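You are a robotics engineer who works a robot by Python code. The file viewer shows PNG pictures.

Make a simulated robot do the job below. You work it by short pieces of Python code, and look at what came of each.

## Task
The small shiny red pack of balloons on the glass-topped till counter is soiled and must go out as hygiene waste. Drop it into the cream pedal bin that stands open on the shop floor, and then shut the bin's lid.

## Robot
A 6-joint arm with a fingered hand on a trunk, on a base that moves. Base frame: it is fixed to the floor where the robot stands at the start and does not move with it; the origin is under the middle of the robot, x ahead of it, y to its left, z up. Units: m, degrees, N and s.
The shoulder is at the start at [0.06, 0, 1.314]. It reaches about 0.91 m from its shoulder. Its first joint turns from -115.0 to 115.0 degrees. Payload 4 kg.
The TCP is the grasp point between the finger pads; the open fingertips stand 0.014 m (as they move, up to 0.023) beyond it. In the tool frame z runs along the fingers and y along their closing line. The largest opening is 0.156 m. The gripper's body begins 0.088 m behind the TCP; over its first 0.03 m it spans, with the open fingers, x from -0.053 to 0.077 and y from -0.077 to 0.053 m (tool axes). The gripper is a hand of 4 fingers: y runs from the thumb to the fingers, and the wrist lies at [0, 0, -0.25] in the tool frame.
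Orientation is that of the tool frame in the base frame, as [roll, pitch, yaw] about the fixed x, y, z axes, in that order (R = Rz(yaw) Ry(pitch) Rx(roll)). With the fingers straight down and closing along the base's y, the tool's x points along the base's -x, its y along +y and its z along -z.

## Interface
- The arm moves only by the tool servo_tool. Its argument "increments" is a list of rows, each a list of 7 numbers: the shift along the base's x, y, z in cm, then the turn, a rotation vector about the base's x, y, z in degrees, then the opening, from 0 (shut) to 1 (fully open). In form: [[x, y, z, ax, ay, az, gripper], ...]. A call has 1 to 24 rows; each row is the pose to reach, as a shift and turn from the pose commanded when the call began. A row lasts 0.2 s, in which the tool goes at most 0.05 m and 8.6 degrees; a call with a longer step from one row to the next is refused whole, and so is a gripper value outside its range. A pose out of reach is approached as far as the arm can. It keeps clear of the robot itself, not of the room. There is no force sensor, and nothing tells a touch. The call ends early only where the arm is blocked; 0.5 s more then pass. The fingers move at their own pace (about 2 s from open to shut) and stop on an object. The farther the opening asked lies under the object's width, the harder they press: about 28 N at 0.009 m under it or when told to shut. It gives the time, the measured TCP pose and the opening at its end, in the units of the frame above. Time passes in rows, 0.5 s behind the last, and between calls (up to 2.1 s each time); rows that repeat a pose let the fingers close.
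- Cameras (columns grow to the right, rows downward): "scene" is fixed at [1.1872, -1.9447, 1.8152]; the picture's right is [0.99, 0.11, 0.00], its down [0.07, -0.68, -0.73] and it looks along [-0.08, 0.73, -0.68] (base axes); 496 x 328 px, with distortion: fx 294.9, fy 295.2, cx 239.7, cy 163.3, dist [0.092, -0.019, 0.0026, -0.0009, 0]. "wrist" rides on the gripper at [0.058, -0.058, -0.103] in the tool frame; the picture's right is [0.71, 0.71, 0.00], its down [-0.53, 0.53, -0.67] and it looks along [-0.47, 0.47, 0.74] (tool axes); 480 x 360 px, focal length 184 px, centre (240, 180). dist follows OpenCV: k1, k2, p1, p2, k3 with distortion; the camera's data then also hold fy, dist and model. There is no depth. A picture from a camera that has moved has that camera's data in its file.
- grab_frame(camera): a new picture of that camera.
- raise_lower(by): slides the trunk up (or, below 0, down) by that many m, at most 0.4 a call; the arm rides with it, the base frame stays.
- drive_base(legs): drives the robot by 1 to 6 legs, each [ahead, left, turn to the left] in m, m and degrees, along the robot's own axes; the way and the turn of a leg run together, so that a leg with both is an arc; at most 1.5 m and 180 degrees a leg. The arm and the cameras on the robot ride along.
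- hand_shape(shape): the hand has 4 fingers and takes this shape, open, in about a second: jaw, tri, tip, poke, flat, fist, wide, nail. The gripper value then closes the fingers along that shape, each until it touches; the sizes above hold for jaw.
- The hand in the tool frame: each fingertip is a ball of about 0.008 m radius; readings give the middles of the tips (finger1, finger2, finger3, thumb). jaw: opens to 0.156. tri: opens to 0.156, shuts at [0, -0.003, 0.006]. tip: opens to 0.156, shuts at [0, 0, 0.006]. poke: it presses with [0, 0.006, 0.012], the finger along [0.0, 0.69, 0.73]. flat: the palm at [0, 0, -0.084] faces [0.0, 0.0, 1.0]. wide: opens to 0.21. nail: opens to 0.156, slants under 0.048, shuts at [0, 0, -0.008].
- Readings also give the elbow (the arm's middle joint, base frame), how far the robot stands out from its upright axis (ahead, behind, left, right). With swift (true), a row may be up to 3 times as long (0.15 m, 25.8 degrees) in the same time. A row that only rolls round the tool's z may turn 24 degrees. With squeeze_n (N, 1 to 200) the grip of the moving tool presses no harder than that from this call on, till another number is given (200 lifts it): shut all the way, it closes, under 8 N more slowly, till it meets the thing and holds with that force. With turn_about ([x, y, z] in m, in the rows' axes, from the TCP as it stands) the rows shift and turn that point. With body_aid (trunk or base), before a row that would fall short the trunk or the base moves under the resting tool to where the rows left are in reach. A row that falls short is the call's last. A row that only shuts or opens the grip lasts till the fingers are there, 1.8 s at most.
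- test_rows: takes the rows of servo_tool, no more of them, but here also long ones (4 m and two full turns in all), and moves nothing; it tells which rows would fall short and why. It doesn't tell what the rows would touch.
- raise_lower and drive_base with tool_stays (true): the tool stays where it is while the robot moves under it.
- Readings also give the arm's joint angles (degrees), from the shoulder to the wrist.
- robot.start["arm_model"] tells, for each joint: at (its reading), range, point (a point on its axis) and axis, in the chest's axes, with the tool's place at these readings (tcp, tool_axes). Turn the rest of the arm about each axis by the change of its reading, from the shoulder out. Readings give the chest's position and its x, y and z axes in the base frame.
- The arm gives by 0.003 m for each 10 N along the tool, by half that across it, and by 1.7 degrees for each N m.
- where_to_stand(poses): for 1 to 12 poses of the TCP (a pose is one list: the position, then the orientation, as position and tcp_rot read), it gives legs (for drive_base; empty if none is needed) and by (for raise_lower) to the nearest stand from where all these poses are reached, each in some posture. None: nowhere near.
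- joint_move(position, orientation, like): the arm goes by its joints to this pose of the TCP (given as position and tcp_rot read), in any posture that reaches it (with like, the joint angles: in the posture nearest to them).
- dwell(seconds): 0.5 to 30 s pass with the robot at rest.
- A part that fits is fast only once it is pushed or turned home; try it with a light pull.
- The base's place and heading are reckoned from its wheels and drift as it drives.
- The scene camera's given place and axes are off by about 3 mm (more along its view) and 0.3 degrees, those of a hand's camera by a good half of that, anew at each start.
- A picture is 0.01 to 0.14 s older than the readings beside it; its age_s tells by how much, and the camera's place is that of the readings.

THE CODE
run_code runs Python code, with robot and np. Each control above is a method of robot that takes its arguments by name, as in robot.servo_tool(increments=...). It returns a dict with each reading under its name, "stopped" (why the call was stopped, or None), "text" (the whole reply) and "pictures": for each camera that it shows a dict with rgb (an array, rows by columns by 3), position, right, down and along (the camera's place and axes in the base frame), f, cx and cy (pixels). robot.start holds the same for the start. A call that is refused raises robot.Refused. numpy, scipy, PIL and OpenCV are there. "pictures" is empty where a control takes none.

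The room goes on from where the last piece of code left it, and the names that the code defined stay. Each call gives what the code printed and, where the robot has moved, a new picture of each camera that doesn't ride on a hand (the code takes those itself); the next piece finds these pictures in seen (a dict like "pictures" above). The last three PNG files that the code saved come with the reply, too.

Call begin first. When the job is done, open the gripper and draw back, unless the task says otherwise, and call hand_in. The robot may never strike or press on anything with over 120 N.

Request:
begin()

```text
The code runs in /workdir/runs/start0.
t: 0.0
position: [0.2493, -0.357, 1.092]
tcp_rot: [180.0, 0.0, 180.0]
gripper_width: 0.156
shape: jaw
fingertips: [[0.0857, -0.0008, 0.0066], [0.0, 0.0857, 0.0065], [-0.0861, 0.0001, 0.0054], [-0.0002, -0.0862, 0.0061]]
joint angles: [62.0, 22.3, 0.0, 117.6, 0.0, 40.1, -152.0]
elbow: [0.1295, -0.133, 1.588]
trunk travel left (down, up): [-0.869, 0.121]
robot x, y, heading: [-0.002, 0.0009, -0.1]
stands out: [0.345, 0.324, 0.372, 0.452]
chest position: [-0.0009, 0.0007, 1.3138]
chest axes: [[1.0, 0.0, 0.0001], [0.0, 1.0, 0.0], [-0.0001, 0.0, 1.0]]
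at 0 s; pictures: scene
```

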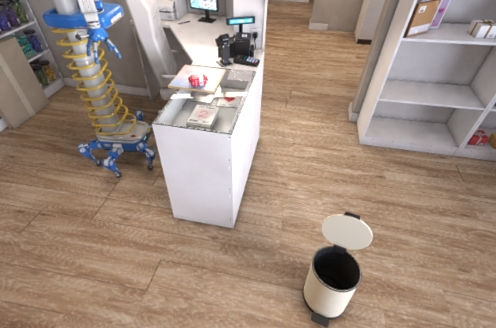

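```python
from PIL import Image
import cv2, json
print({k:v for k,v in robot.start.items() if k not in('pictures','text')})
def save(p,name,s=3,crop=None):
    a=p['rgb'] if isinstance(p,dict) else p
    if crop: a=a[crop[1]:crop[3],crop[0]:crop[2]]
    Image.fromarray(a).resize((a.shape[1]*s,a.shape[0]*s),Image.BICUBIC).save(name)
r=robot.grab_frame(camera='scene'); sc=r['pictures']['scene']
print({k:v for k,v in sc.items() if k!='rgb'})
save(sc,'scene.png',3)
save(sc,'crop.png',8,(140,30,280,150))
r=robot.grab_frame(camera='wrist'); w=r['pictures']['wrist']
print({k:v for k,v in w.items() if k!='rgb'})
save(w,'w.png',2)
```

```text
{'stopped': None, 't': 0.0, 'position': [0.2493, -0.357, 1.092], 'tcp_rot': [180.0, 0.0, 180.0], 'gripper_width': 0.156, 'shape': 'jaw', 'fingertips': [[0.0857, -0.0008, 0.0066], [0.0, 0.0857, 0.0065], [-0.0861, 0.0001, 0.0054], [-0.0002, -0.0862, 0.0061]], 'joint angles': [62.0, 22.3, 0.0, 117.6, 0.0, 40.1, -152.0], 'elbow': [0.1295, -0.133, 1.588], 'trunk travel left (down, up)': [-0.869, 0.121], 'robot x, y, heading': [-0.002, 0.0009, -0.1], 'stands out': [0.345, 0.324, 0.372, 0.452], 'chest position': [-0.0009, 0.0007, 1.3138], 'chest axes': [[1.0, 0.0, 0.0001], [0.0, 1.0, 0.0], [-0.0001, 0.0, 1.0]], 'arm_model': {'at': [62.0, 22.32, 0.0, 117.6, -0.01, 40.08, -152.0], 'range': [[-112.0, 112.0], [-18.0, 155.0], [0.0, 0.0], [2.0, 147.0], [-164.0, 164.0], [-115.0, 115.0], [-172.0, 172.0]], 'point': [[0.0601, 0.0, -0.1], [0.0601, 0.0, 0.0], [0.0767, -0.0312, 0.0861], [0.1312, -0.1338, 0.2731], [0.1782, -0.2221, 0.211], [0.2501, -0.3574, 0.029], [0.2501, -0.3574, -0.041]], 'axis': [[-0.0001, 0.0, -1.0], [0.883, 0.4694, 0.0], [0.0, 0.0, 0.0], [0.883, 0.4694, 0.0], [0.3022, -0.5686, -0.7651], [0.8829, 0.4695, -0.0001], [-0.0001, 0.0, -1.0]], 'slides':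 [False, False, False, False, False, False, False], 'tcp': [0.25, -0.3574, -0.2214], 'tool_axes': [[-1.0, -0.0001, 0.0001], [-0.0001, 1.0, 0.0], [-0.0001, 0.0, -1.0]]}}
{'position': array([ 1.1872, -1.9447,  1.8152]), 'right': array([0.9944, 0.1061, 0.    ]), 'down': array([ 0.0722, -0.6769, -0.7325]), 'along': array([-0.0777,  0.7284, -0.6808]), 'f': 294.9, 'cx': 239.7, 'cy': 163.3, 'fy': 295.2, 'dist': array([ 0.092 , -0.019 ,  0.0026, -0.0009,  0.    ]), 'model': 'radial', 'age_s': 0.032}
{'position': array([ 0.1913, -0.4153,  1.1964]), 'right': array([-7.075e-01,  7.067e-01, -1.000e-04]), 'down': array([0.5256, 0.5264, 0.6683]), 'along': array([ 0.4723,  0.4727, -0.7439]), 'f': 184.2, 'cx': 240.0, 'cy': 180.0, 'age_s': 0.03}
at 0 s; pictures: scene.png, crop.png, w.png
```

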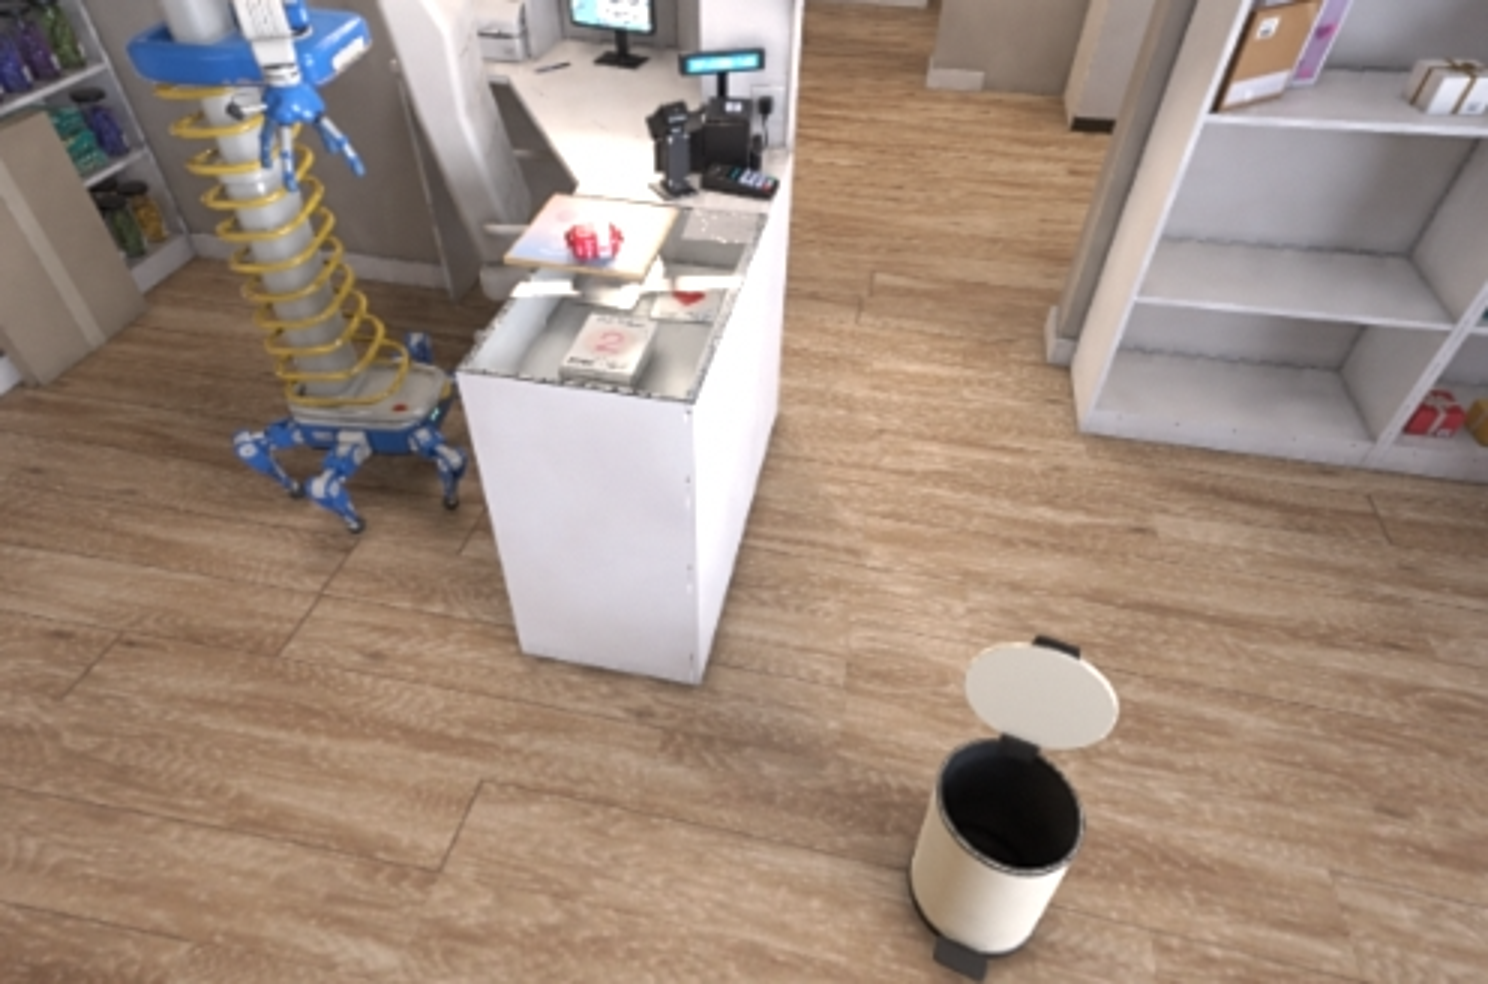

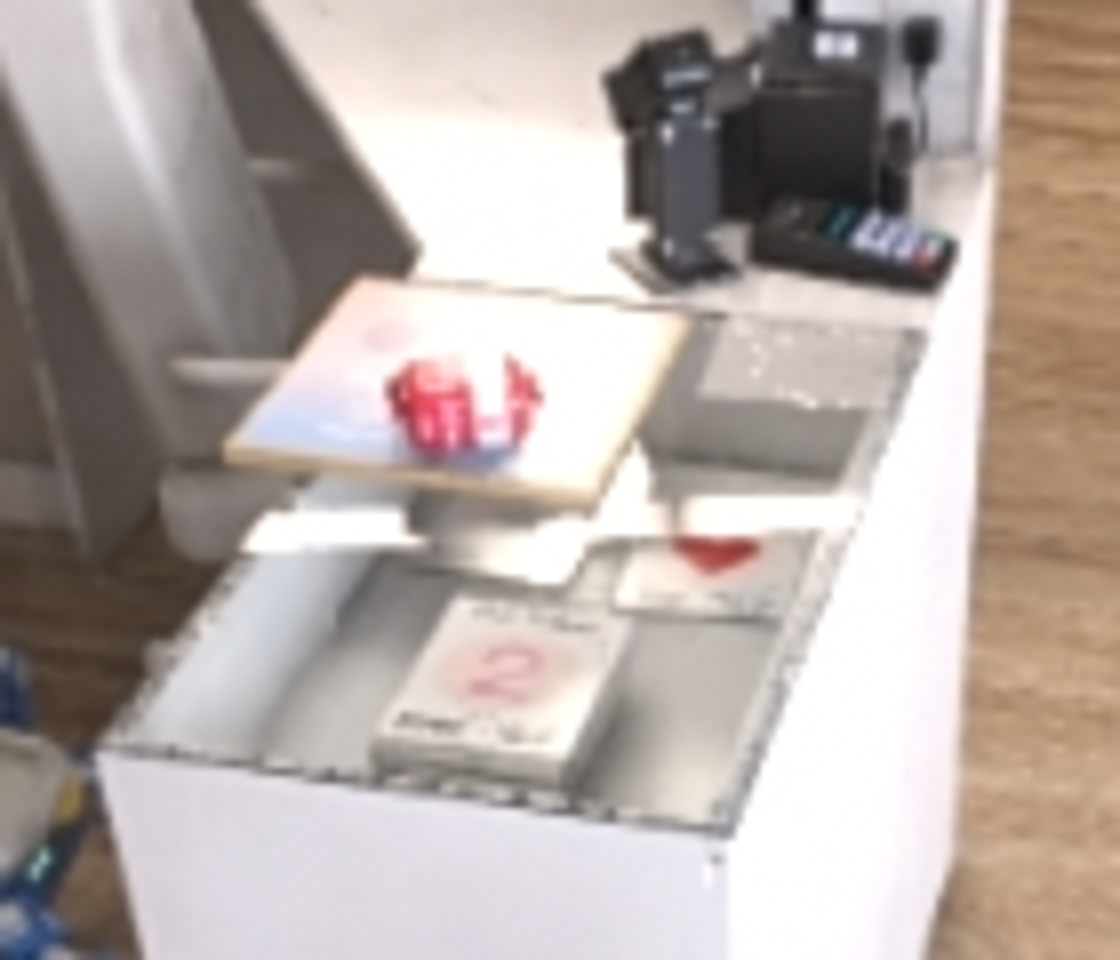

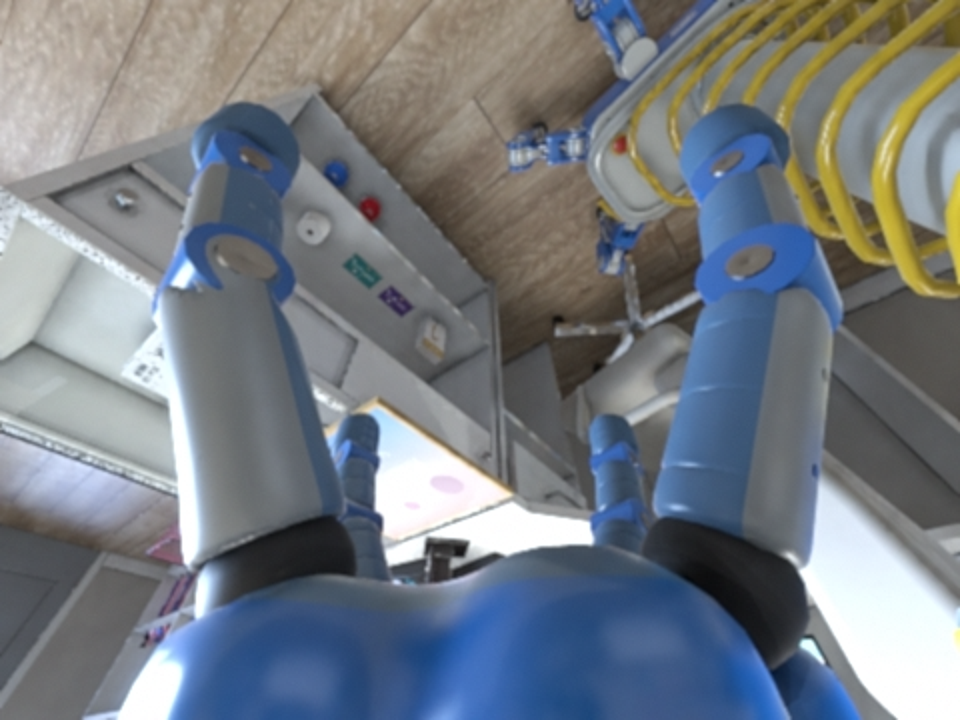

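```python
def ray(p,u,v):
    if 'dist' in p:
        K=np.array([[p['f'],0,p['cx']],[0,p.get('fy',p['f']),p['cy']],[0,0,1]])
        x,y=cv2.undistortPoints(np.array([[[u,v]]],float),K,np.array(p['dist'],float))[0,0]
    else:
        x=(u-p['cx'])/p['f'];y=(v-p['cy'])/p['f']
    d=x*np.array(p['right'])+y*np.array(p['down'])+np.array(p['along'])
    return np.array(p['position']),d/np.linalg.norm(d)
def atz(p,u,v,z):
    o,d=ray(p,u,v); return o+d*(z-o[2])/d[2]
def proj(p,X):
    X=np.atleast_2d(np.array(X,float))-p['position']
    c=np.stack([X@p['right'],X@p['down'],X@p['along']],1)
    K=np.array([[p['f'],0,p['cx']],[0,p.get('fy',p['f']),p['cy']],[0,0,1]])
    return cv2.projectPoints(c,np.zeros(3),np.zeros(3),K,np.array(p.get('dist',np.zeros(5)),float))[0][:,0]
def tri(*obs):
    A=np.zeros((3,3));b=np.zeros(3);rs=[]
    for p,u,v in obs:
        o,d=ray(p,u,v);M=np.eye(3)-np.outer(d,d);A+=M;b+=M@o;rs.append((o,M))
    X=np.linalg.solve(A,b)
    return X,[round(float(np.linalg.norm(M@(X-o))),4) for o,M in rs]
np.set_printoptions(precision=4,suppress=True)
f=lambda u,v,s=3:((u+.5)/s-.5,(v+.5)/s-.5)
for q in [(522,652),(700,684),(779,412),(960,965),(1080,432),(1385,470),(1050,362),(355,528),(450,505),(296,492),(40,382),(145,315),(452,300)]:
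    print(q,atz(sc,*f(*q),0))
for z in (.85,.9,.95,1.0):
    print(z,[atz(sc,*f(*q),z) for q in [(458,373),(694,402),(766,214),(594,243)]])
print(tri((sc,*f(556,196)),(w,*f(513,493,2))))
print(tri((sc,*f(505,261)),(w,*f(378,399,2))))
print(tri((sc,*f(458,373)),(w,*f(5,190,2))))
for z in (.25,.3,.35,.4): print(z,[atz(sc,*f(*q),z) for q in [(1010,805),(938,790),(1084,820),(1020,745)]])
save(sc,'crop.png',8,(280,195,400,328))
```

```text
(522, 652) [ 0.5499 -0.6428  0.    ]
(700, 684) [ 1.0045 -0.6922  0.    ]
(779, 412) [1.1343 0.4019 0.    ]
(960, 965) [ 1.5664 -1.2506  0.    ]
(1080, 432) [2.0964 0.3965 0.    ]
(1385, 470) [2.935  0.3029 0.    ]
(1050, 362) [2.0653 0.7852 0.    ]
(355, 528) [-0.0352 -0.2649  0.    ]
(450, 505) [ 0.1975 -0.1463  0.    ]
(296, 492) [-0.2641 -0.1379  0.    ]
(40, 382) [-1.3101  0.2904  0.    ]
(145, 315) [-1.2183  0.7208  0.    ]
(452, 300) [-0.1658  0.9665  0.    ]
0.85 [array([ 0.5607, -0.6444,  0.85  ]), array([ 1.0056, -0.684 ,  0.85  ]), array([1.0832, 0.066 , 0.85  ]), array([ 0.705 , -0.1207,  0.85  ])]
0.9 [array([ 0.5931, -0.7117,  0.9   ]), array([ 1.015 , -0.7493,  0.9   ]), array([ 1.0886, -0.0381,  0.9   ]), array([ 0.73  , -0.2152,  0.9   ])]
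0.95 [array([ 0.6256, -0.7791,  0.95  ]), array([ 1.0244, -0.8146,  0.95  ]), array([ 1.094 , -0.1423,  0.95  ]), array([ 0.755 , -0.3097,  0.95  ])]
1.0 [array([ 0.658 , -0.8464,  1.    ]), array([ 1.0338, -0.8799,  1.    ]), array([ 1.0994, -0.2465,  1.    ]), array([ 0.7799, -0.4042,  1.    ])]
(array([0.5785, 0.0534, 0.8721]), [0.0012, 0.0012])
(array([ 0.5419, -0.2555,  0.8684]), [0.0014, 0.0014])
(array([ 0.5626, -0.641 ,  0.8505]), [0.0036, 0.0036])
0.25 [array([ 1.6338, -1.0612,  0.25  ]), array([ 1.5047, -1.0477,  0.25  ]), array([ 1.7619, -1.0733,  0.25  ]), array([ 1.6708, -0.9331,  0.25  ])]
0.3 [array([ 1.6195, -1.0895,  0.3   ]), array([ 1.4945, -1.0764,  0.3   ]), array([ 1.7436, -1.1012,  0.3   ]), array([ 1.6553, -0.9654,  0.3   ])]
0.35 [array([ 1.6052, -1.1177,  0.35  ]), array([ 1.4844, -1.105 ,  0.35  ]), array([ 1.7252, -1.129 ,  0.35  ]), array([ 1.6399, -0.9977,  0.35  ])]
0.4 [array([ 1.591 , -1.1459,  0.4   ]), array([ 1.4743, -1.1337,  0.4   ]), array([ 1.7068, -1.1568,  0.4   ]), array([ 1.6244, -1.0301,  0.4   ])]
at 0 s; pictures: crop.png
```

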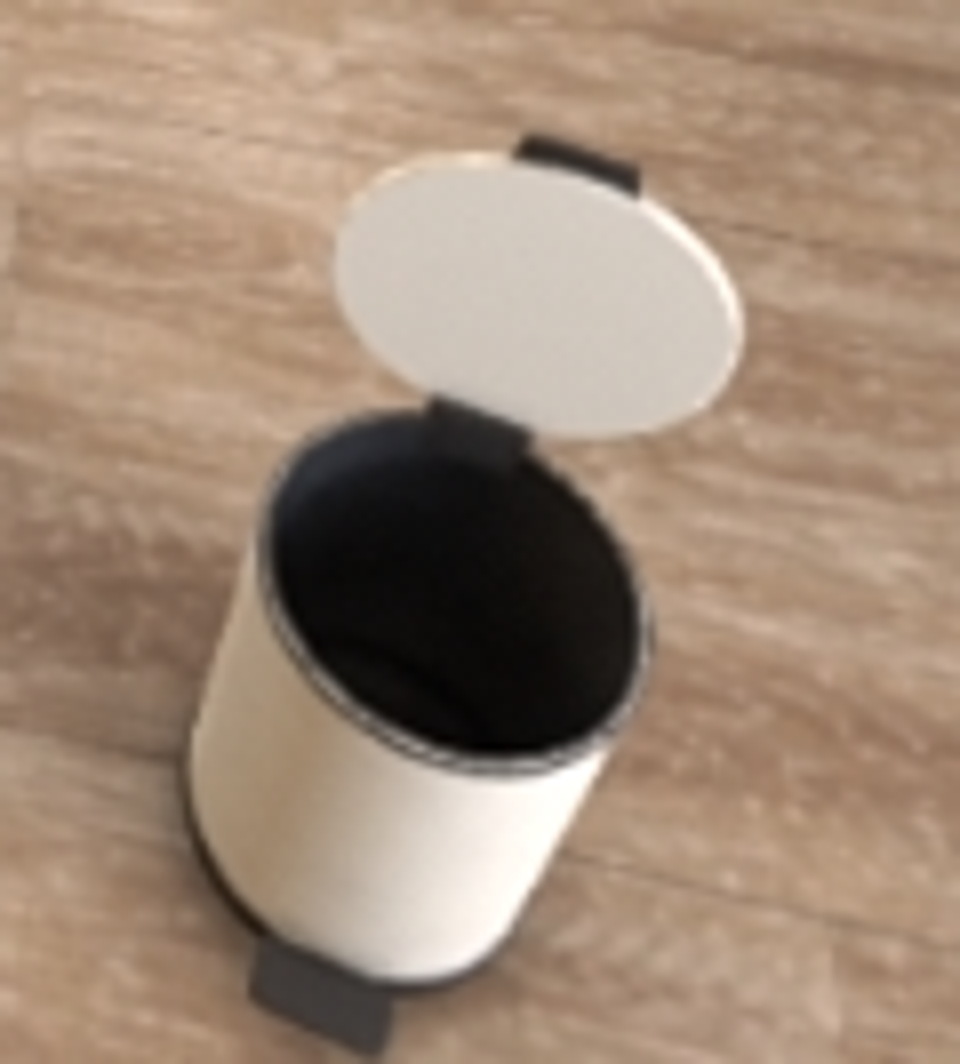

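```python
from scipy.spatial.transform import Rotation as Rot
S={'r':robot.start}
def upd(r):
    S['r']=r; return r
def show(r=None):
    r=r or S['r']
    print({k:r[k] for k in ('t','stopped','position','tcp_rot','gripper_width','joint angles','robot x, y, heading','trunk travel left (down, up)','stands out') if k in r})
G={'g':1.0}
def rows_to(pos=None,rpy=None,g=None,step=0.035,astep=6,R=None):
    r=S['r'];p0=np.array(r['position']);R0=Rot.from_euler('xyz',r['tcp_rot'],degrees=True)
    d=np.zeros(3) if pos is None else np.array(pos)-p0
    if rpy is not None: R=Rot.from_euler('xyz',rpy,degrees=True)
    rv=np.zeros(3) if R is None else (R*R0.inv()).as_rotvec(degrees=True)
    n=int(max(1,np.ceil(np.linalg.norm(d)/step),np.ceil(np.linalg.norm(rv)/astep)))
    if g is not None: G['g']=g
    return [list(d*100*k/n)+list(rv*k/n)+[G['g']] for k in range(1,n+1)]
def go(pos=None,rpy=None,g=None,step=0.035,astep=6,R=None,**kw):
    rows=rows_to(pos,rpy,g,step,astep,R)
    while True:
        part=rows[:24]
        r=upd(robot.servo_tool(increments=[[float(x) for x in q] for q in part],**kw))
        if r['stopped'] or len(rows)<=24: break
        rows=rows_to(pos,rpy,g,step,astep,R)
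    if r['stopped']: print('STOP',r['text'])
    return r
def wp(name=None,s=2):
    p=robot.grab_frame(camera='wrist')['pictures']['wrist']
    if name: save(p,name,s)
    return p
print(robot.test_rows(increments=rows_to([0.62,-0.29,1.092]))['text'])
r=go([0.62,-0.29,1.092]);show();print(r['text'])
w1=wp('w1.png',3)
```

```text
every row is in reach
fingertips at the last pose, as now bent (base frame): [[0.535, -0.29, 1.087], [0.621, -0.204, 1.087], [0.707, -0.29, 1.087], [0.621, -0.376, 1.087]]
{'t': 2.8, 'stopped': None, 'position': [0.6209, -0.2904, 1.0922], 'tcp_rot': [180.0, -0.1, 180.0], 'gripper_width': 0.156, 'joint angles': [27.3, 61.8, 0.0, 48.4, -0.1, 69.9, -117.3], 'robot x, y, heading': [-0.0021, 0.0009, -0.1], 'trunk travel left (down, up)': [-0.869, 0.121], 'stands out': [0.715, 0.324, 0.372, 0.384]}
t: 2.8
position: [0.6209, -0.2904, 1.0922]
tcp_rot: [180.0, -0.1, 180.0]
gripper_width: 0.156
shape: jaw
fingertips: [[0.0857, -0.0008, 0.0066], [0.0, 0.0857, 0.0065], [-0.0861, 0.0001, 0.0054], [-0.0002, -0.0862, 0.0061]]
joint angles: [27.3, 61.8, 0.0, 48.4, -0.1, 69.9, -117.3]
elbow: [0.3201, -0.1338, 1.4296]
joints allow a turn about the tool's z of: [290.0, -50.0]
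trunk travel left (down, up): [-0.869, 0.121]
robot x, y, heading: [-0.0021, 0.0009, -0.1]
stands out: [0.715, 0.324, 0.372, 0.384]
chest position: [-0.0012, 0.0006, 1.3138]
chest axes: [[1.0, 0.0, 0.0002], [0.0, 1.0, 0.0001], [-0.0002, -0.0001, 1.0]]
at 3 s; pictures: scene, w1.png
```

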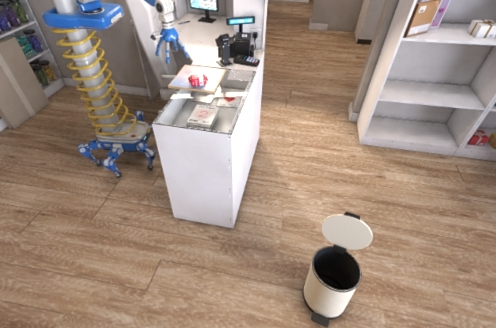

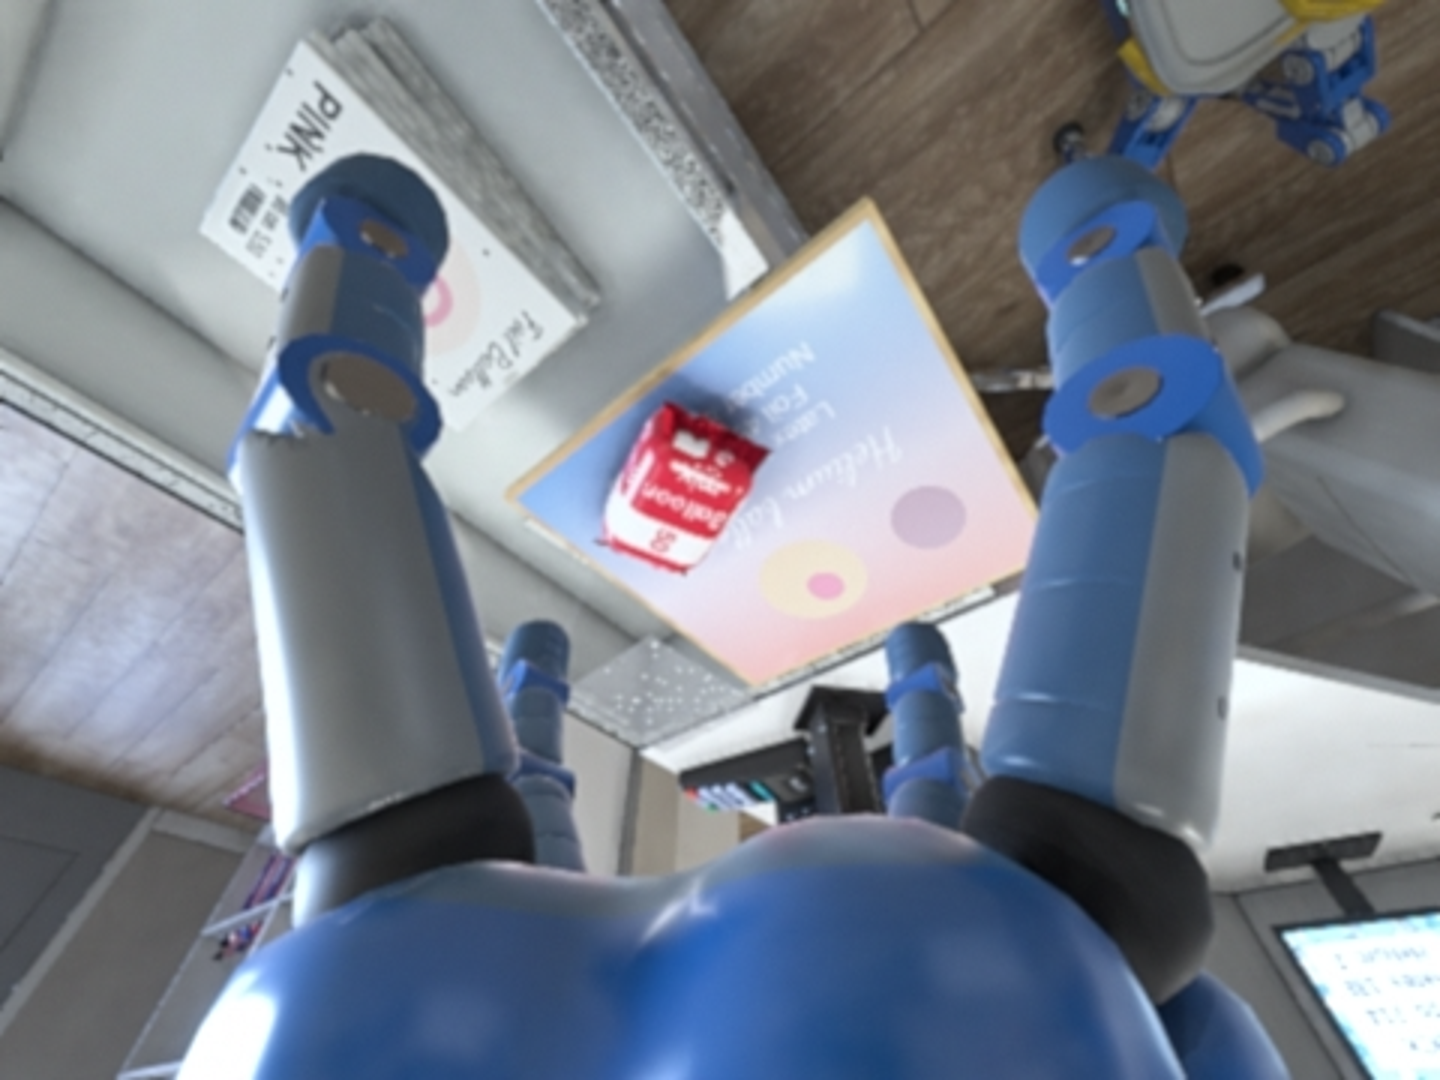

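```python
r=go([0.70,-0.20,1.0]);show()
w2=wp('w2.png',3)
r=go([0.78,-0.17,1.02]);show()
w3=wp('w3.png',3)
```

```text
{'t': 4.7, 'stopped': None, 'position': [0.6873, -0.2104, 1.0111], 'tcp_rot': [180.0, 0.0, 180.0], 'gripper_width': 0.156, 'joint angles': [18.5, 90.3, 0.0, 8.0, 0.0, 81.8, -108.6], 'robot x, y, heading': [-0.002, 0.0009, -0.1], 'trunk travel left (down, up)': [-0.869, 0.121], 'stands out': [0.781, 0.324, 0.372, 0.372]}
{'t': 5.5, 'stopped': None, 'position': [0.688, -0.2107, 1.0108], 'tcp_rot': [180.0, 0.0, 180.0], 'gripper_width': 0.156, 'joint angles': [18.5, 88.0, 0.0, 11.6, 0.0, 80.4, -108.5], 'robot x, y, heading': [-0.002, 0.0009, -0.1], 'trunk travel left (down, up)': [-0.869, 0.121], 'stands out': [0.783, 0.324, 0.372, 0.372]}
at 5 s; pictures: scene, w2.png, w3.png
```

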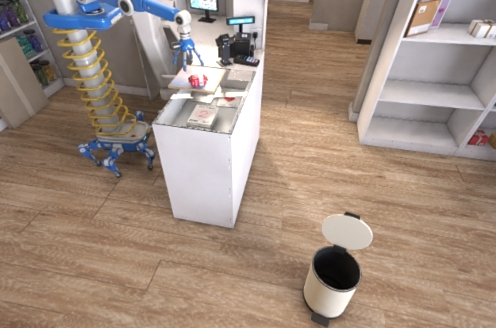

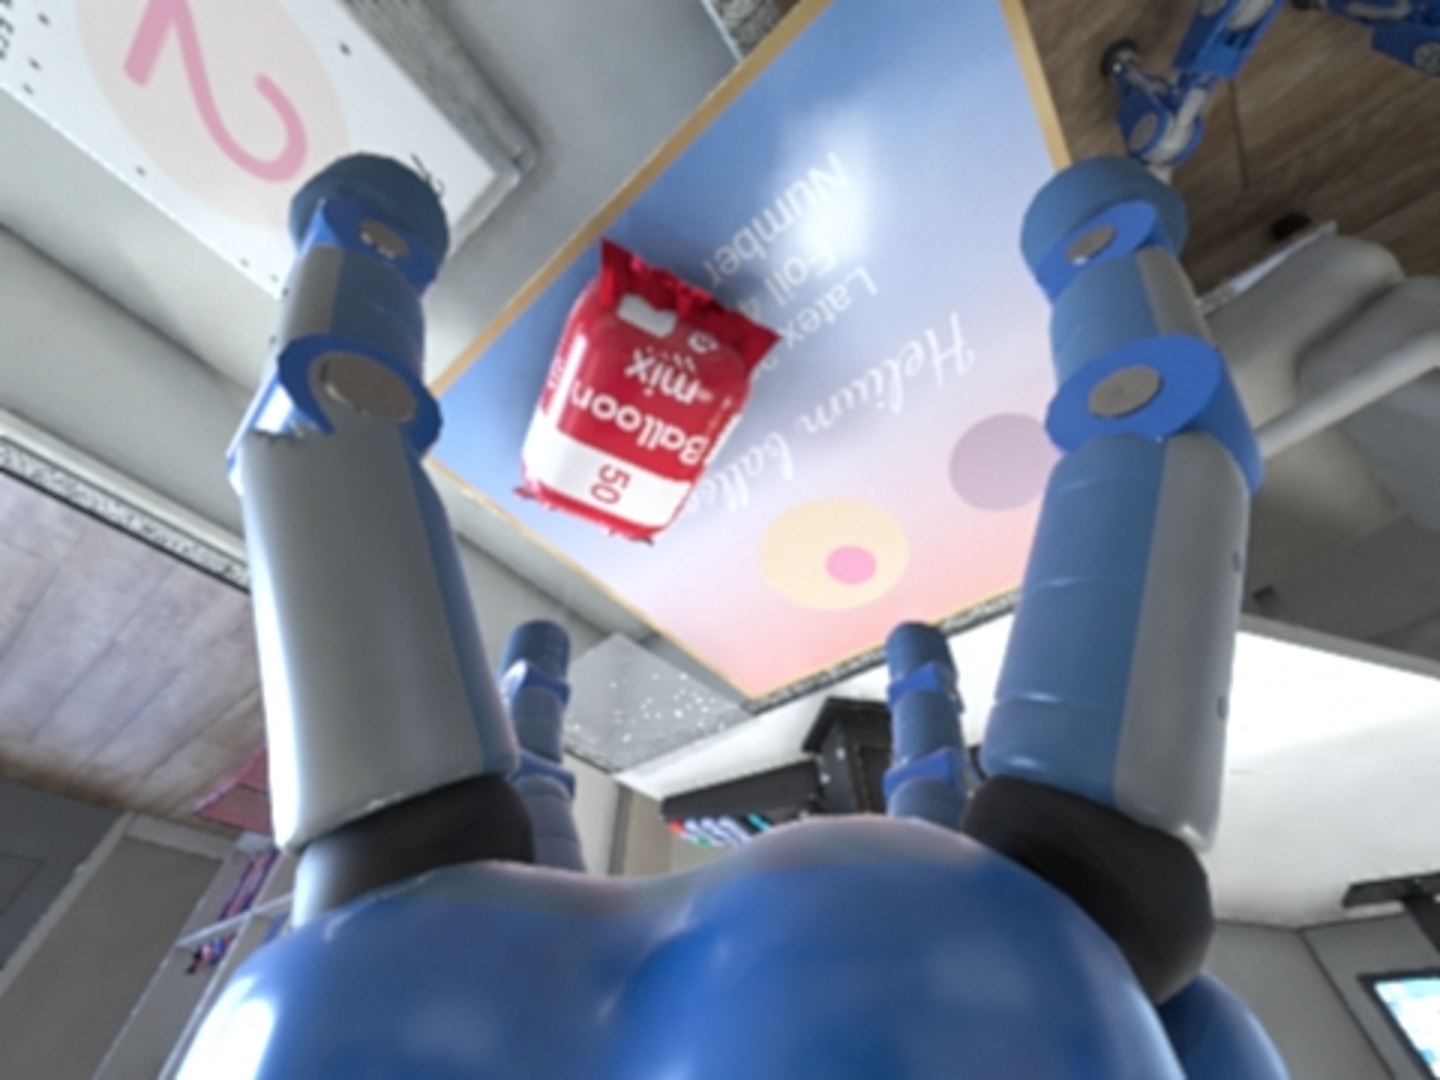

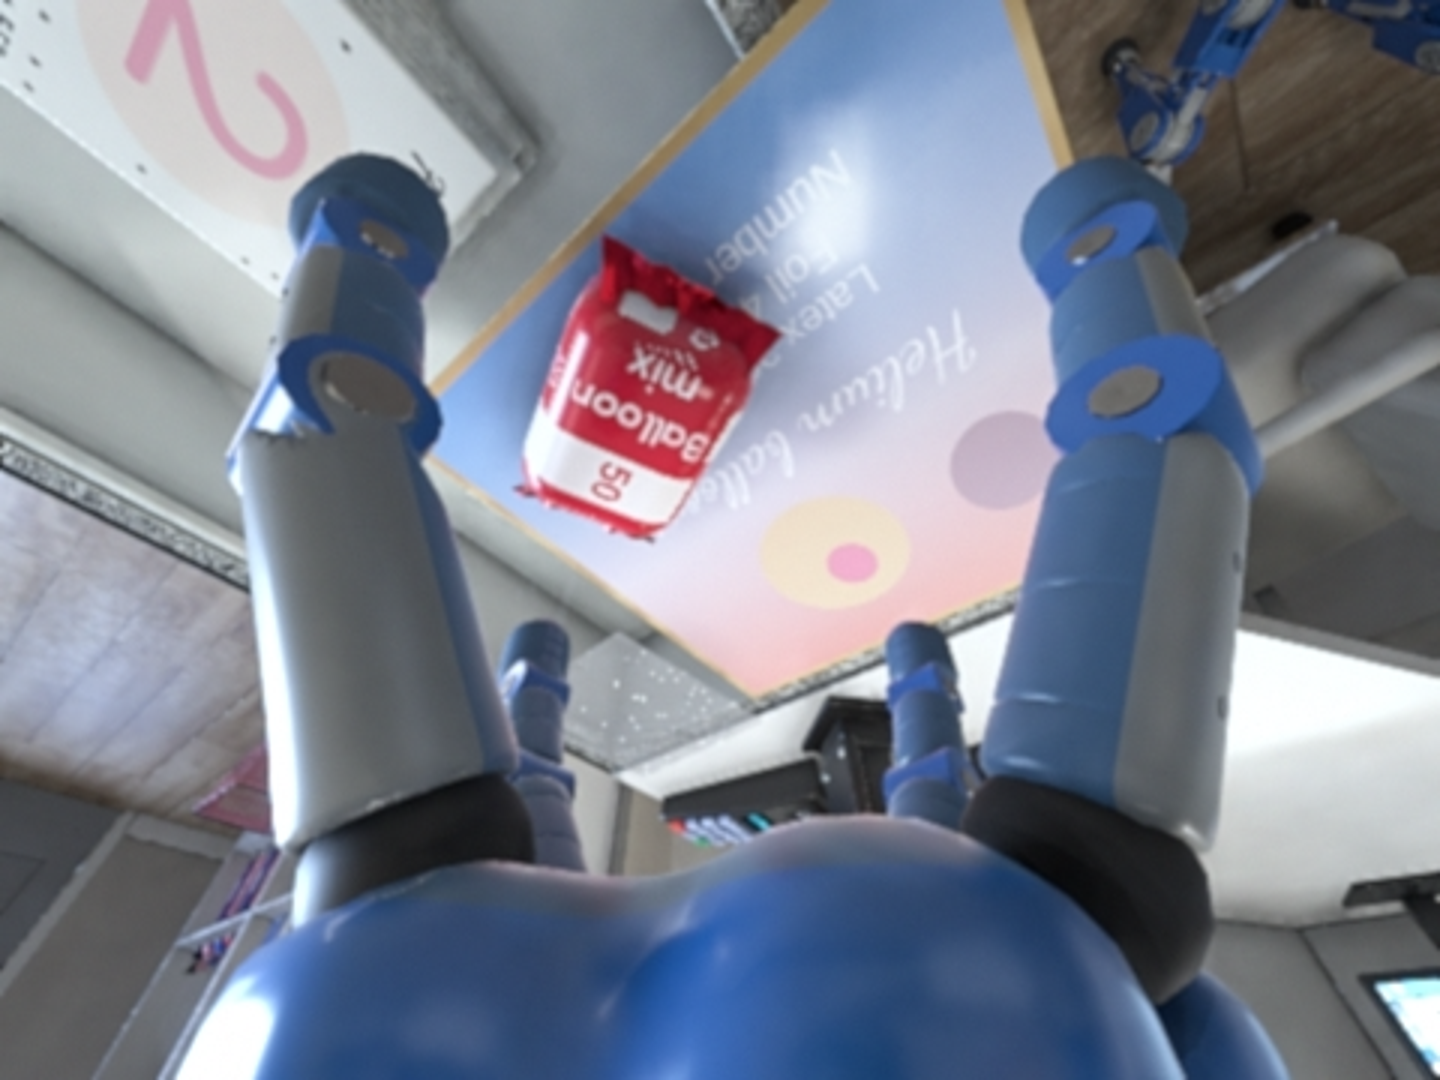

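```python
pts={'A':((667,403),(602,240)),'B':((771,450),(779,337)),'C':((686,573),(653,542)),'D':((597,542),(514,490)),
'50':((661,541),(613,484)),'hole':((690,444),(646,314)),'pink':((825,585),(850,565)),'purple':((928,517),(1005,461)),'far':((752,688),(752,698))}
for k,(a,b) in pts.items(): print(k,tri((w1,*f(*a)),(w2,*f(*b))))
print(atz(w1,*f(868,197),0.868),atz(w1,*f(503,495),0.868))
for q in [(535,0),(726,290),(662,0),(808,235)]: print(atz(w1,*f(*q),0.85))
for q in [(316,88),(494,284),(548,343)]: print(atz(w,*f(*q,2),0))
```

```text
A (array([ 0.6927, -0.2618,  0.9017]), [0.0005, 0.0005])
B (array([ 0.6733, -0.191 ,  0.8954]), [0.0014, 0.0014])
C (array([ 0.8035, -0.1468,  0.8815]), [0.0004, 0.0004])
D (array([ 0.8089, -0.2261,  0.9025]), [0.0003, 0.0003])
50 (array([ 0.7723, -0.1962,  0.9055]), [0.0017, 0.0017])
hole (array([ 0.6995, -0.2361,  0.9089]), [0.0012, 0.0012])
pink (array([ 0.7349, -0.0542,  0.8809]), [0.0015, 0.0015])
purple (array([ 0.6364, -0.06  ,  0.8828]), [0.0012, 0.0012])
far (array([0.9373, 0.0811, 0.8206]), [0.0021, 0.0021])
[ 0.5496 -0.2554  0.868 ] [ 0.8495 -0.2884  0.868 ]
[ 0.6095 -0.418   0.85  ]
[ 0.6362 -0.2703  0.85  ]
[ 0.5696 -0.378   0.85  ]
[ 0.5832 -0.2587  0.85  ]
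[ 0.5773 -0.6397  0.    ]
[0.6484 0.1123 0.    ]
[0.6813 0.475  0.    ]
at 5 s; pictures: none, as the robot has not moved
```

```python
go([0.66,-0.21,1.02])
r=upd(robot.drive_base(legs=[[0.14,-0.12,0]],tool_stays=True));show()
r=go([0.745,-0.208,1.0],[180,0,198]);show()
w4=wp('w4.png',3)
save(robot.grab_frame(camera='scene')['pictures']['scene'],'s.png',5,(70,0,290,200))
```

```text
{'t': 11.6, 'stopped': None, 'position': [0.6641, -0.2096, 1.0206], 'tcp_rot': [180.0, 0.0, 179.9], 'gripper_width': 0.156, 'joint angles': [11.1, 40.3, 0.0, 102.4, 0.0, 37.3, -101.1], 'robot x, y, heading': [0.1447, -0.1184, 0.1], 'trunk travel left (down, up)': [-0.869, 0.121], 'stands out': [0.615, 0.33, 0.373, 0.372]}
{'t': 12.8, 'stopped': None, 'position': [0.7461, -0.206, 0.9998], 'tcp_rot': [179.9, -0.1, -162.2], 'gripper_width': 0.156, 'joint angles': [9.2, 53.9, 0.0, 80.2, 0.1, 46.1, -117.3], 'robot x, y, heading': [0.1448, -0.1185, 0.1], 'trunk travel left (down, up)': [-0.869, 0.121], 'stands out': [0.693, 0.33, 0.373, 0.372]}
at 13 s; pictures: scene, w4.png, s.png
```

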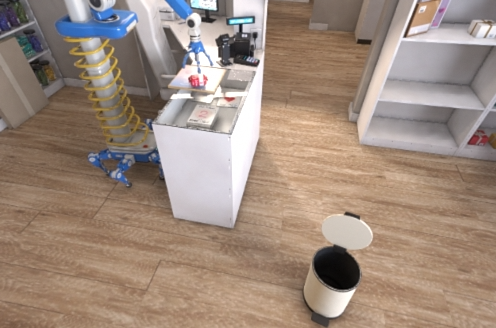

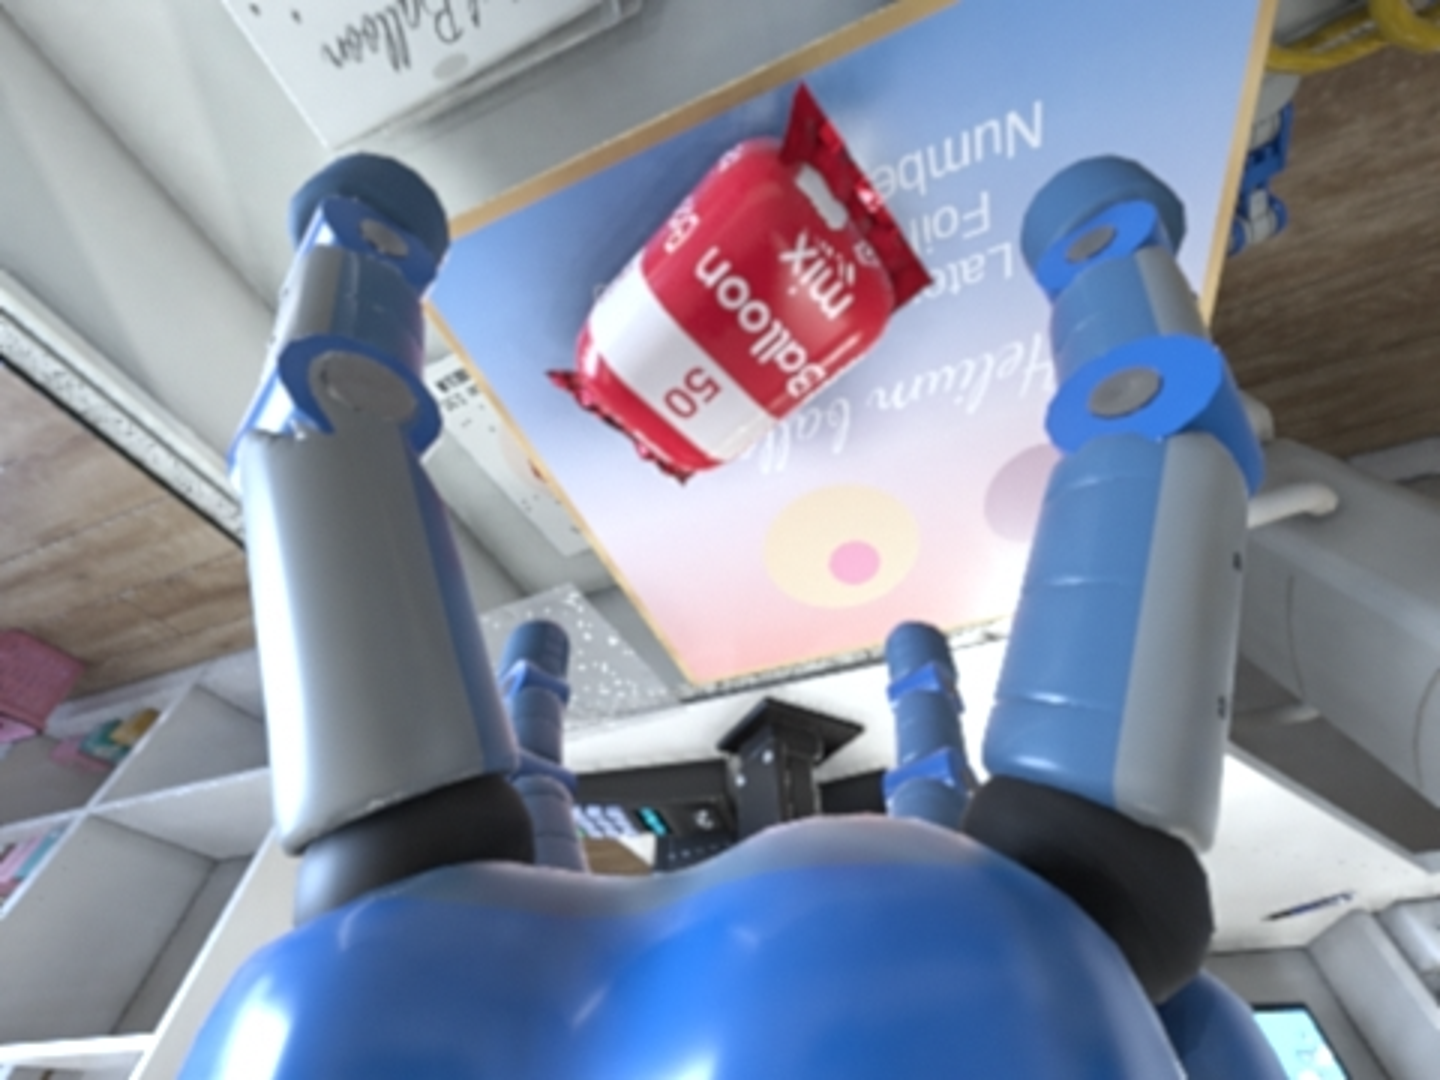

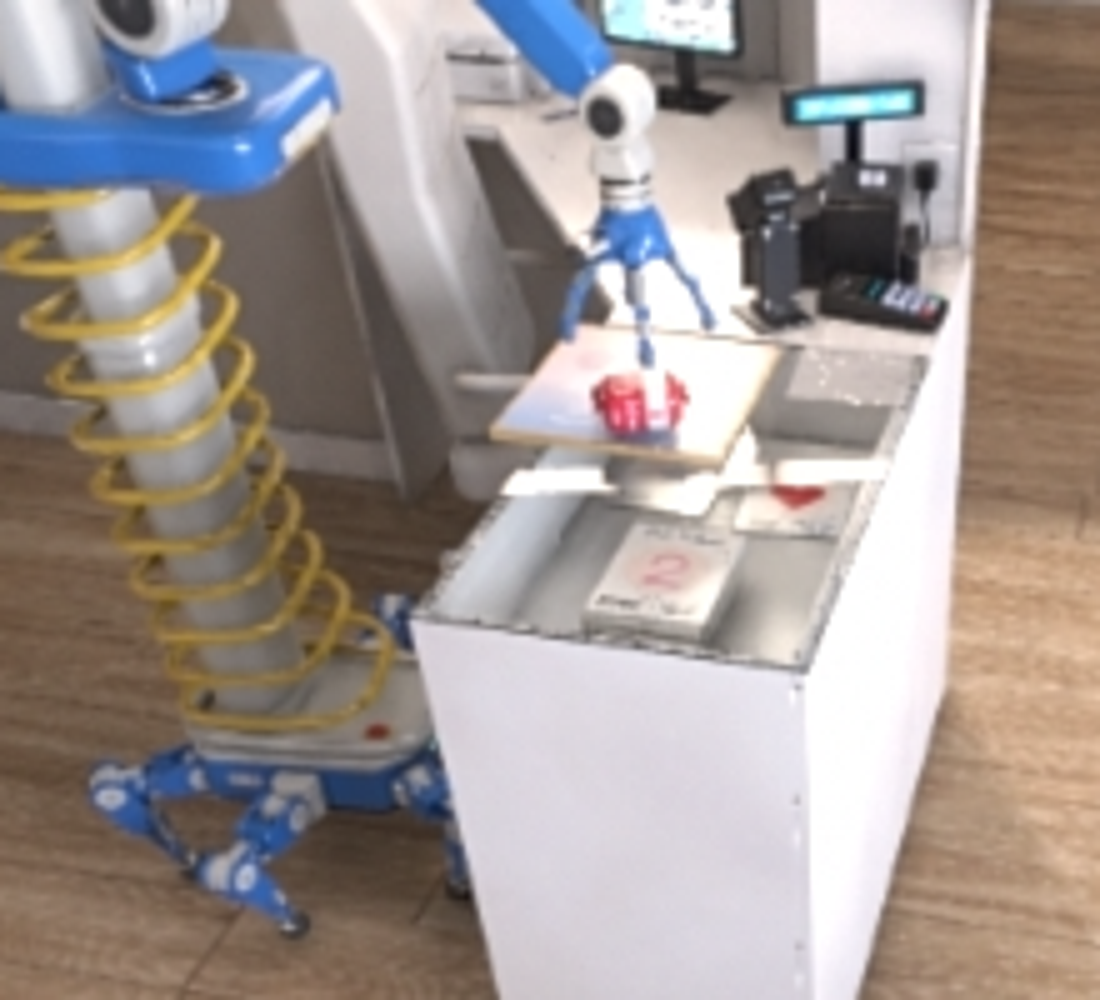

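```python
pts={'A':((667,403),(602,240),(803,82)),'B':((771,450),(779,337),(932,283)),'C':((686,573),(653,542),(684,485)),'D':((597,542),(514,490),(547,375)),
'50':((661,541),(613,484),(692,393)),'hole':((690,444),(646,314),(822,197)),'pink':((825,585),(850,565),(854,562))}
for k,(a,b,c) in pts.items(): print(k,tri((w1,*f(*a)),(w2,*f(*b)),(w4,*f(*c))))
r=go([0.745,-0.208,0.95]);show()
w5=wp('w5.png',3)
```

```text
A (array([ 0.6904, -0.2628,  0.9072]), [0.0009, 0.0011, 0.0005])
B (array([ 0.6705, -0.1946,  0.9047]), [0.0021, 0.0012, 0.001])
C (array([ 0.7879, -0.1581,  0.902 ]), [0.0017, 0.0007, 0.001])
D (array([ 0.8084, -0.2264,  0.903 ]), [0.0004, 0.0003, 0.0002])
50 (array([ 0.7568, -0.2053,  0.9269]), [0.0029, 0.0022, 0.0008])
hole (array([ 0.6959, -0.238 ,  0.9169]), [0.0019, 0.0011, 0.0009])
pink (array([ 0.739 , -0.0466,  0.8729]), [0.0016, 0.0014, 0.0002])
{'t': 13.7, 'stopped': None, 'position': [0.746, -0.2086, 0.9491], 'tcp_rot': [179.9, -0.1, -162.3], 'gripper_width': 0.156, 'joint angles': [9.5, 60.5, 0.0, 77.7, 0.1, 41.9, -117.5], 'robot x, y, heading': [0.1448, -0.1185, 0.1], 'trunk travel left (down, up)': [-0.869, 0.121], 'stands out': [0.693, 0.33, 0.373, 0.372]}
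at 14 s; pictures: scene, w5.png
```

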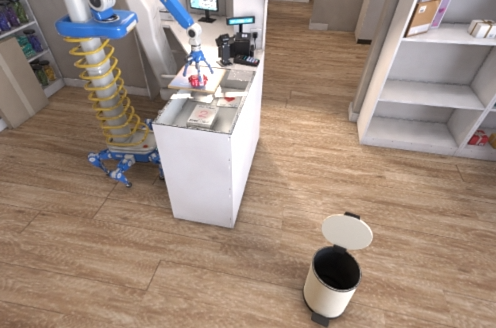

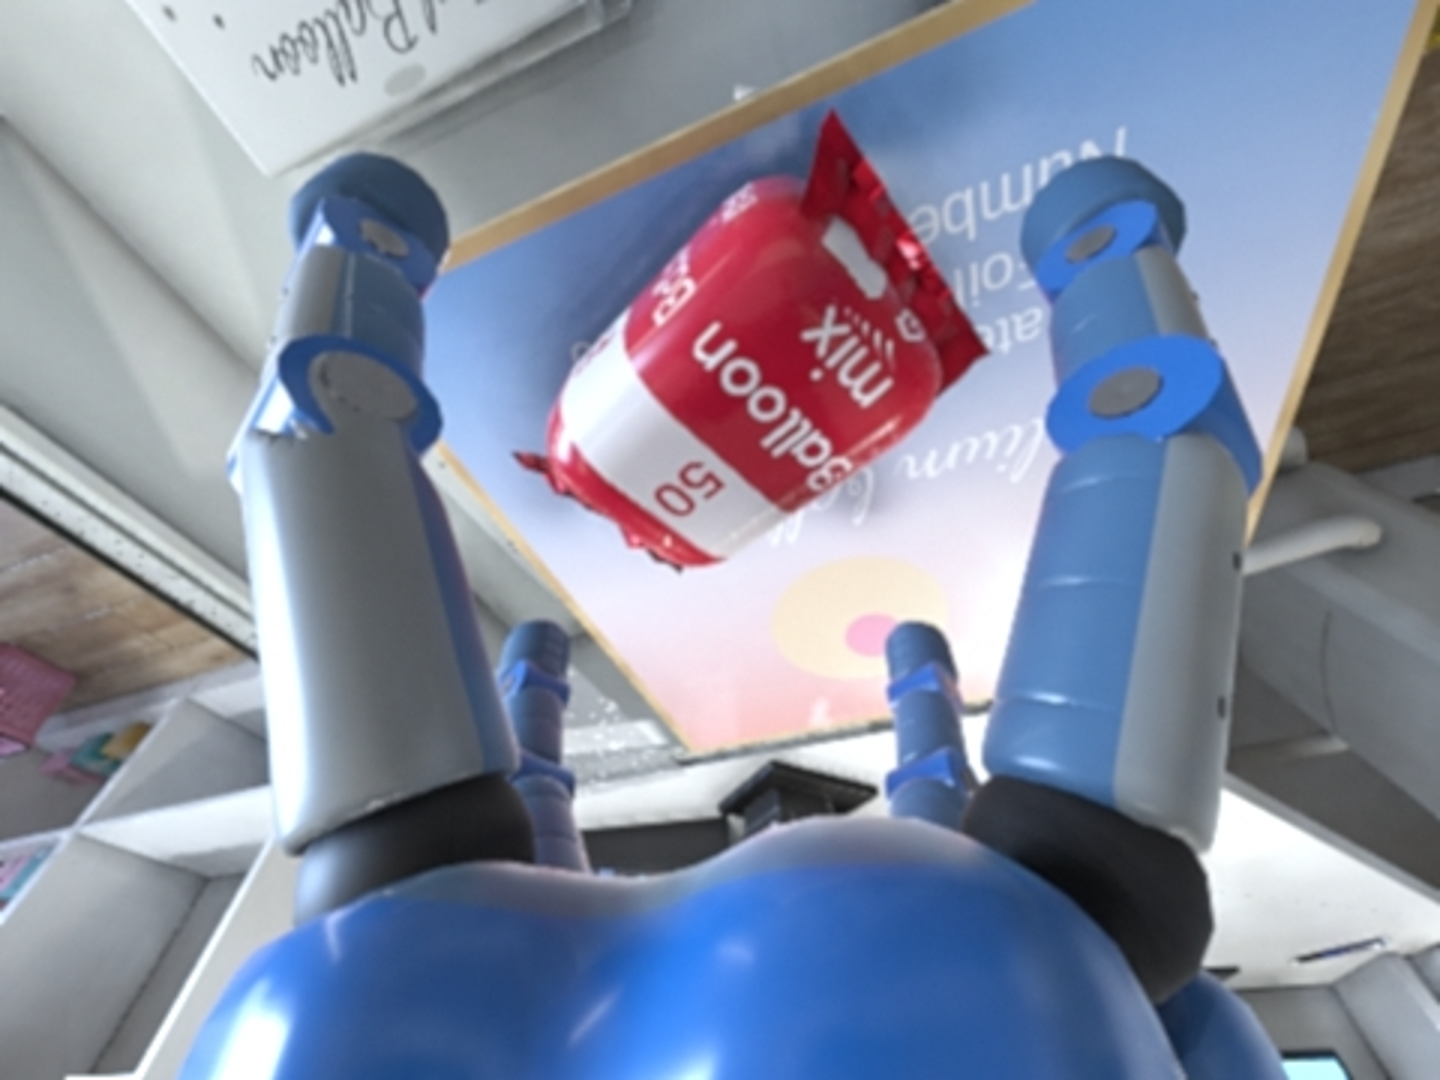

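```python
pts={'A':((803,82),(833,108)),'B':((932,283),(990,350)),'C':((684,485),(680,571)),'D':((547,375),(514,455)),
'50':((692,393),(688,488)),'hole':((822,197),(854,259)),'pink':((854,562),(874,635))}
for k,(a,b) in pts.items(): print(k,tri((w4,*f(*a)),(w5,*f(*b))), atz(w5,*f(*b),0.903))
r=go([0.739,-0.2105,0.945],[180,0,197.3])
r=go([0.739,-0.2105,0.903],step=0.012);show()
w6=wp('w6.png',3)
save(robot.grab_frame(camera='scene')['pictures']['scene'],'s.png',10,(160,40,240,110))
```

```text
A (array([ 0.6869, -0.26  ,  0.8722]), [0.0, 0.0]) [ 0.6904 -0.2641  0.903 ]
B (array([ 0.6676, -0.1891,  0.8938]), [0.0003, 0.0003]) [ 0.6696 -0.1947  0.903 ]
C (array([ 0.7899, -0.1551,  0.8983]), [0.0007, 0.0007]) [ 0.7879 -0.1594  0.903 ]
D (array([ 0.8103, -0.2263,  0.8999]), [0.0006, 0.0006]) [ 0.8085 -0.228   0.903 ]
50 (array([ 0.7581, -0.2031,  0.9218]), [0.0007, 0.0007]) [ 0.7662 -0.1918  0.903 ]
hole (array([ 0.6951, -0.2343,  0.904 ]), [0.0006, 0.0006]) [ 0.6956 -0.2339  0.903 ]
pink (array([ 0.7404, -0.0393,  0.8659]), [0.0003, 0.0003]) [ 0.734  -0.0885  0.903 ]
{'t': 15.7, 'stopped': None, 'position': [0.738, -0.2098, 0.904], 'tcp_rot': [179.9, 0.0, -162.3], 'gripper_width': 0.156, 'joint angles': [9.7, 65.6, 0.0, 76.6, 0.1, 37.8, -117.7], 'robot x, y, heading': [0.1449, -0.1185, 0.1], 'trunk travel left (down, up)': [-0.869, 0.121], 'stands out': [0.685, 0.33, 0.373, 0.372]}
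at 16 s; pictures: scene, w6.png, s.png
```

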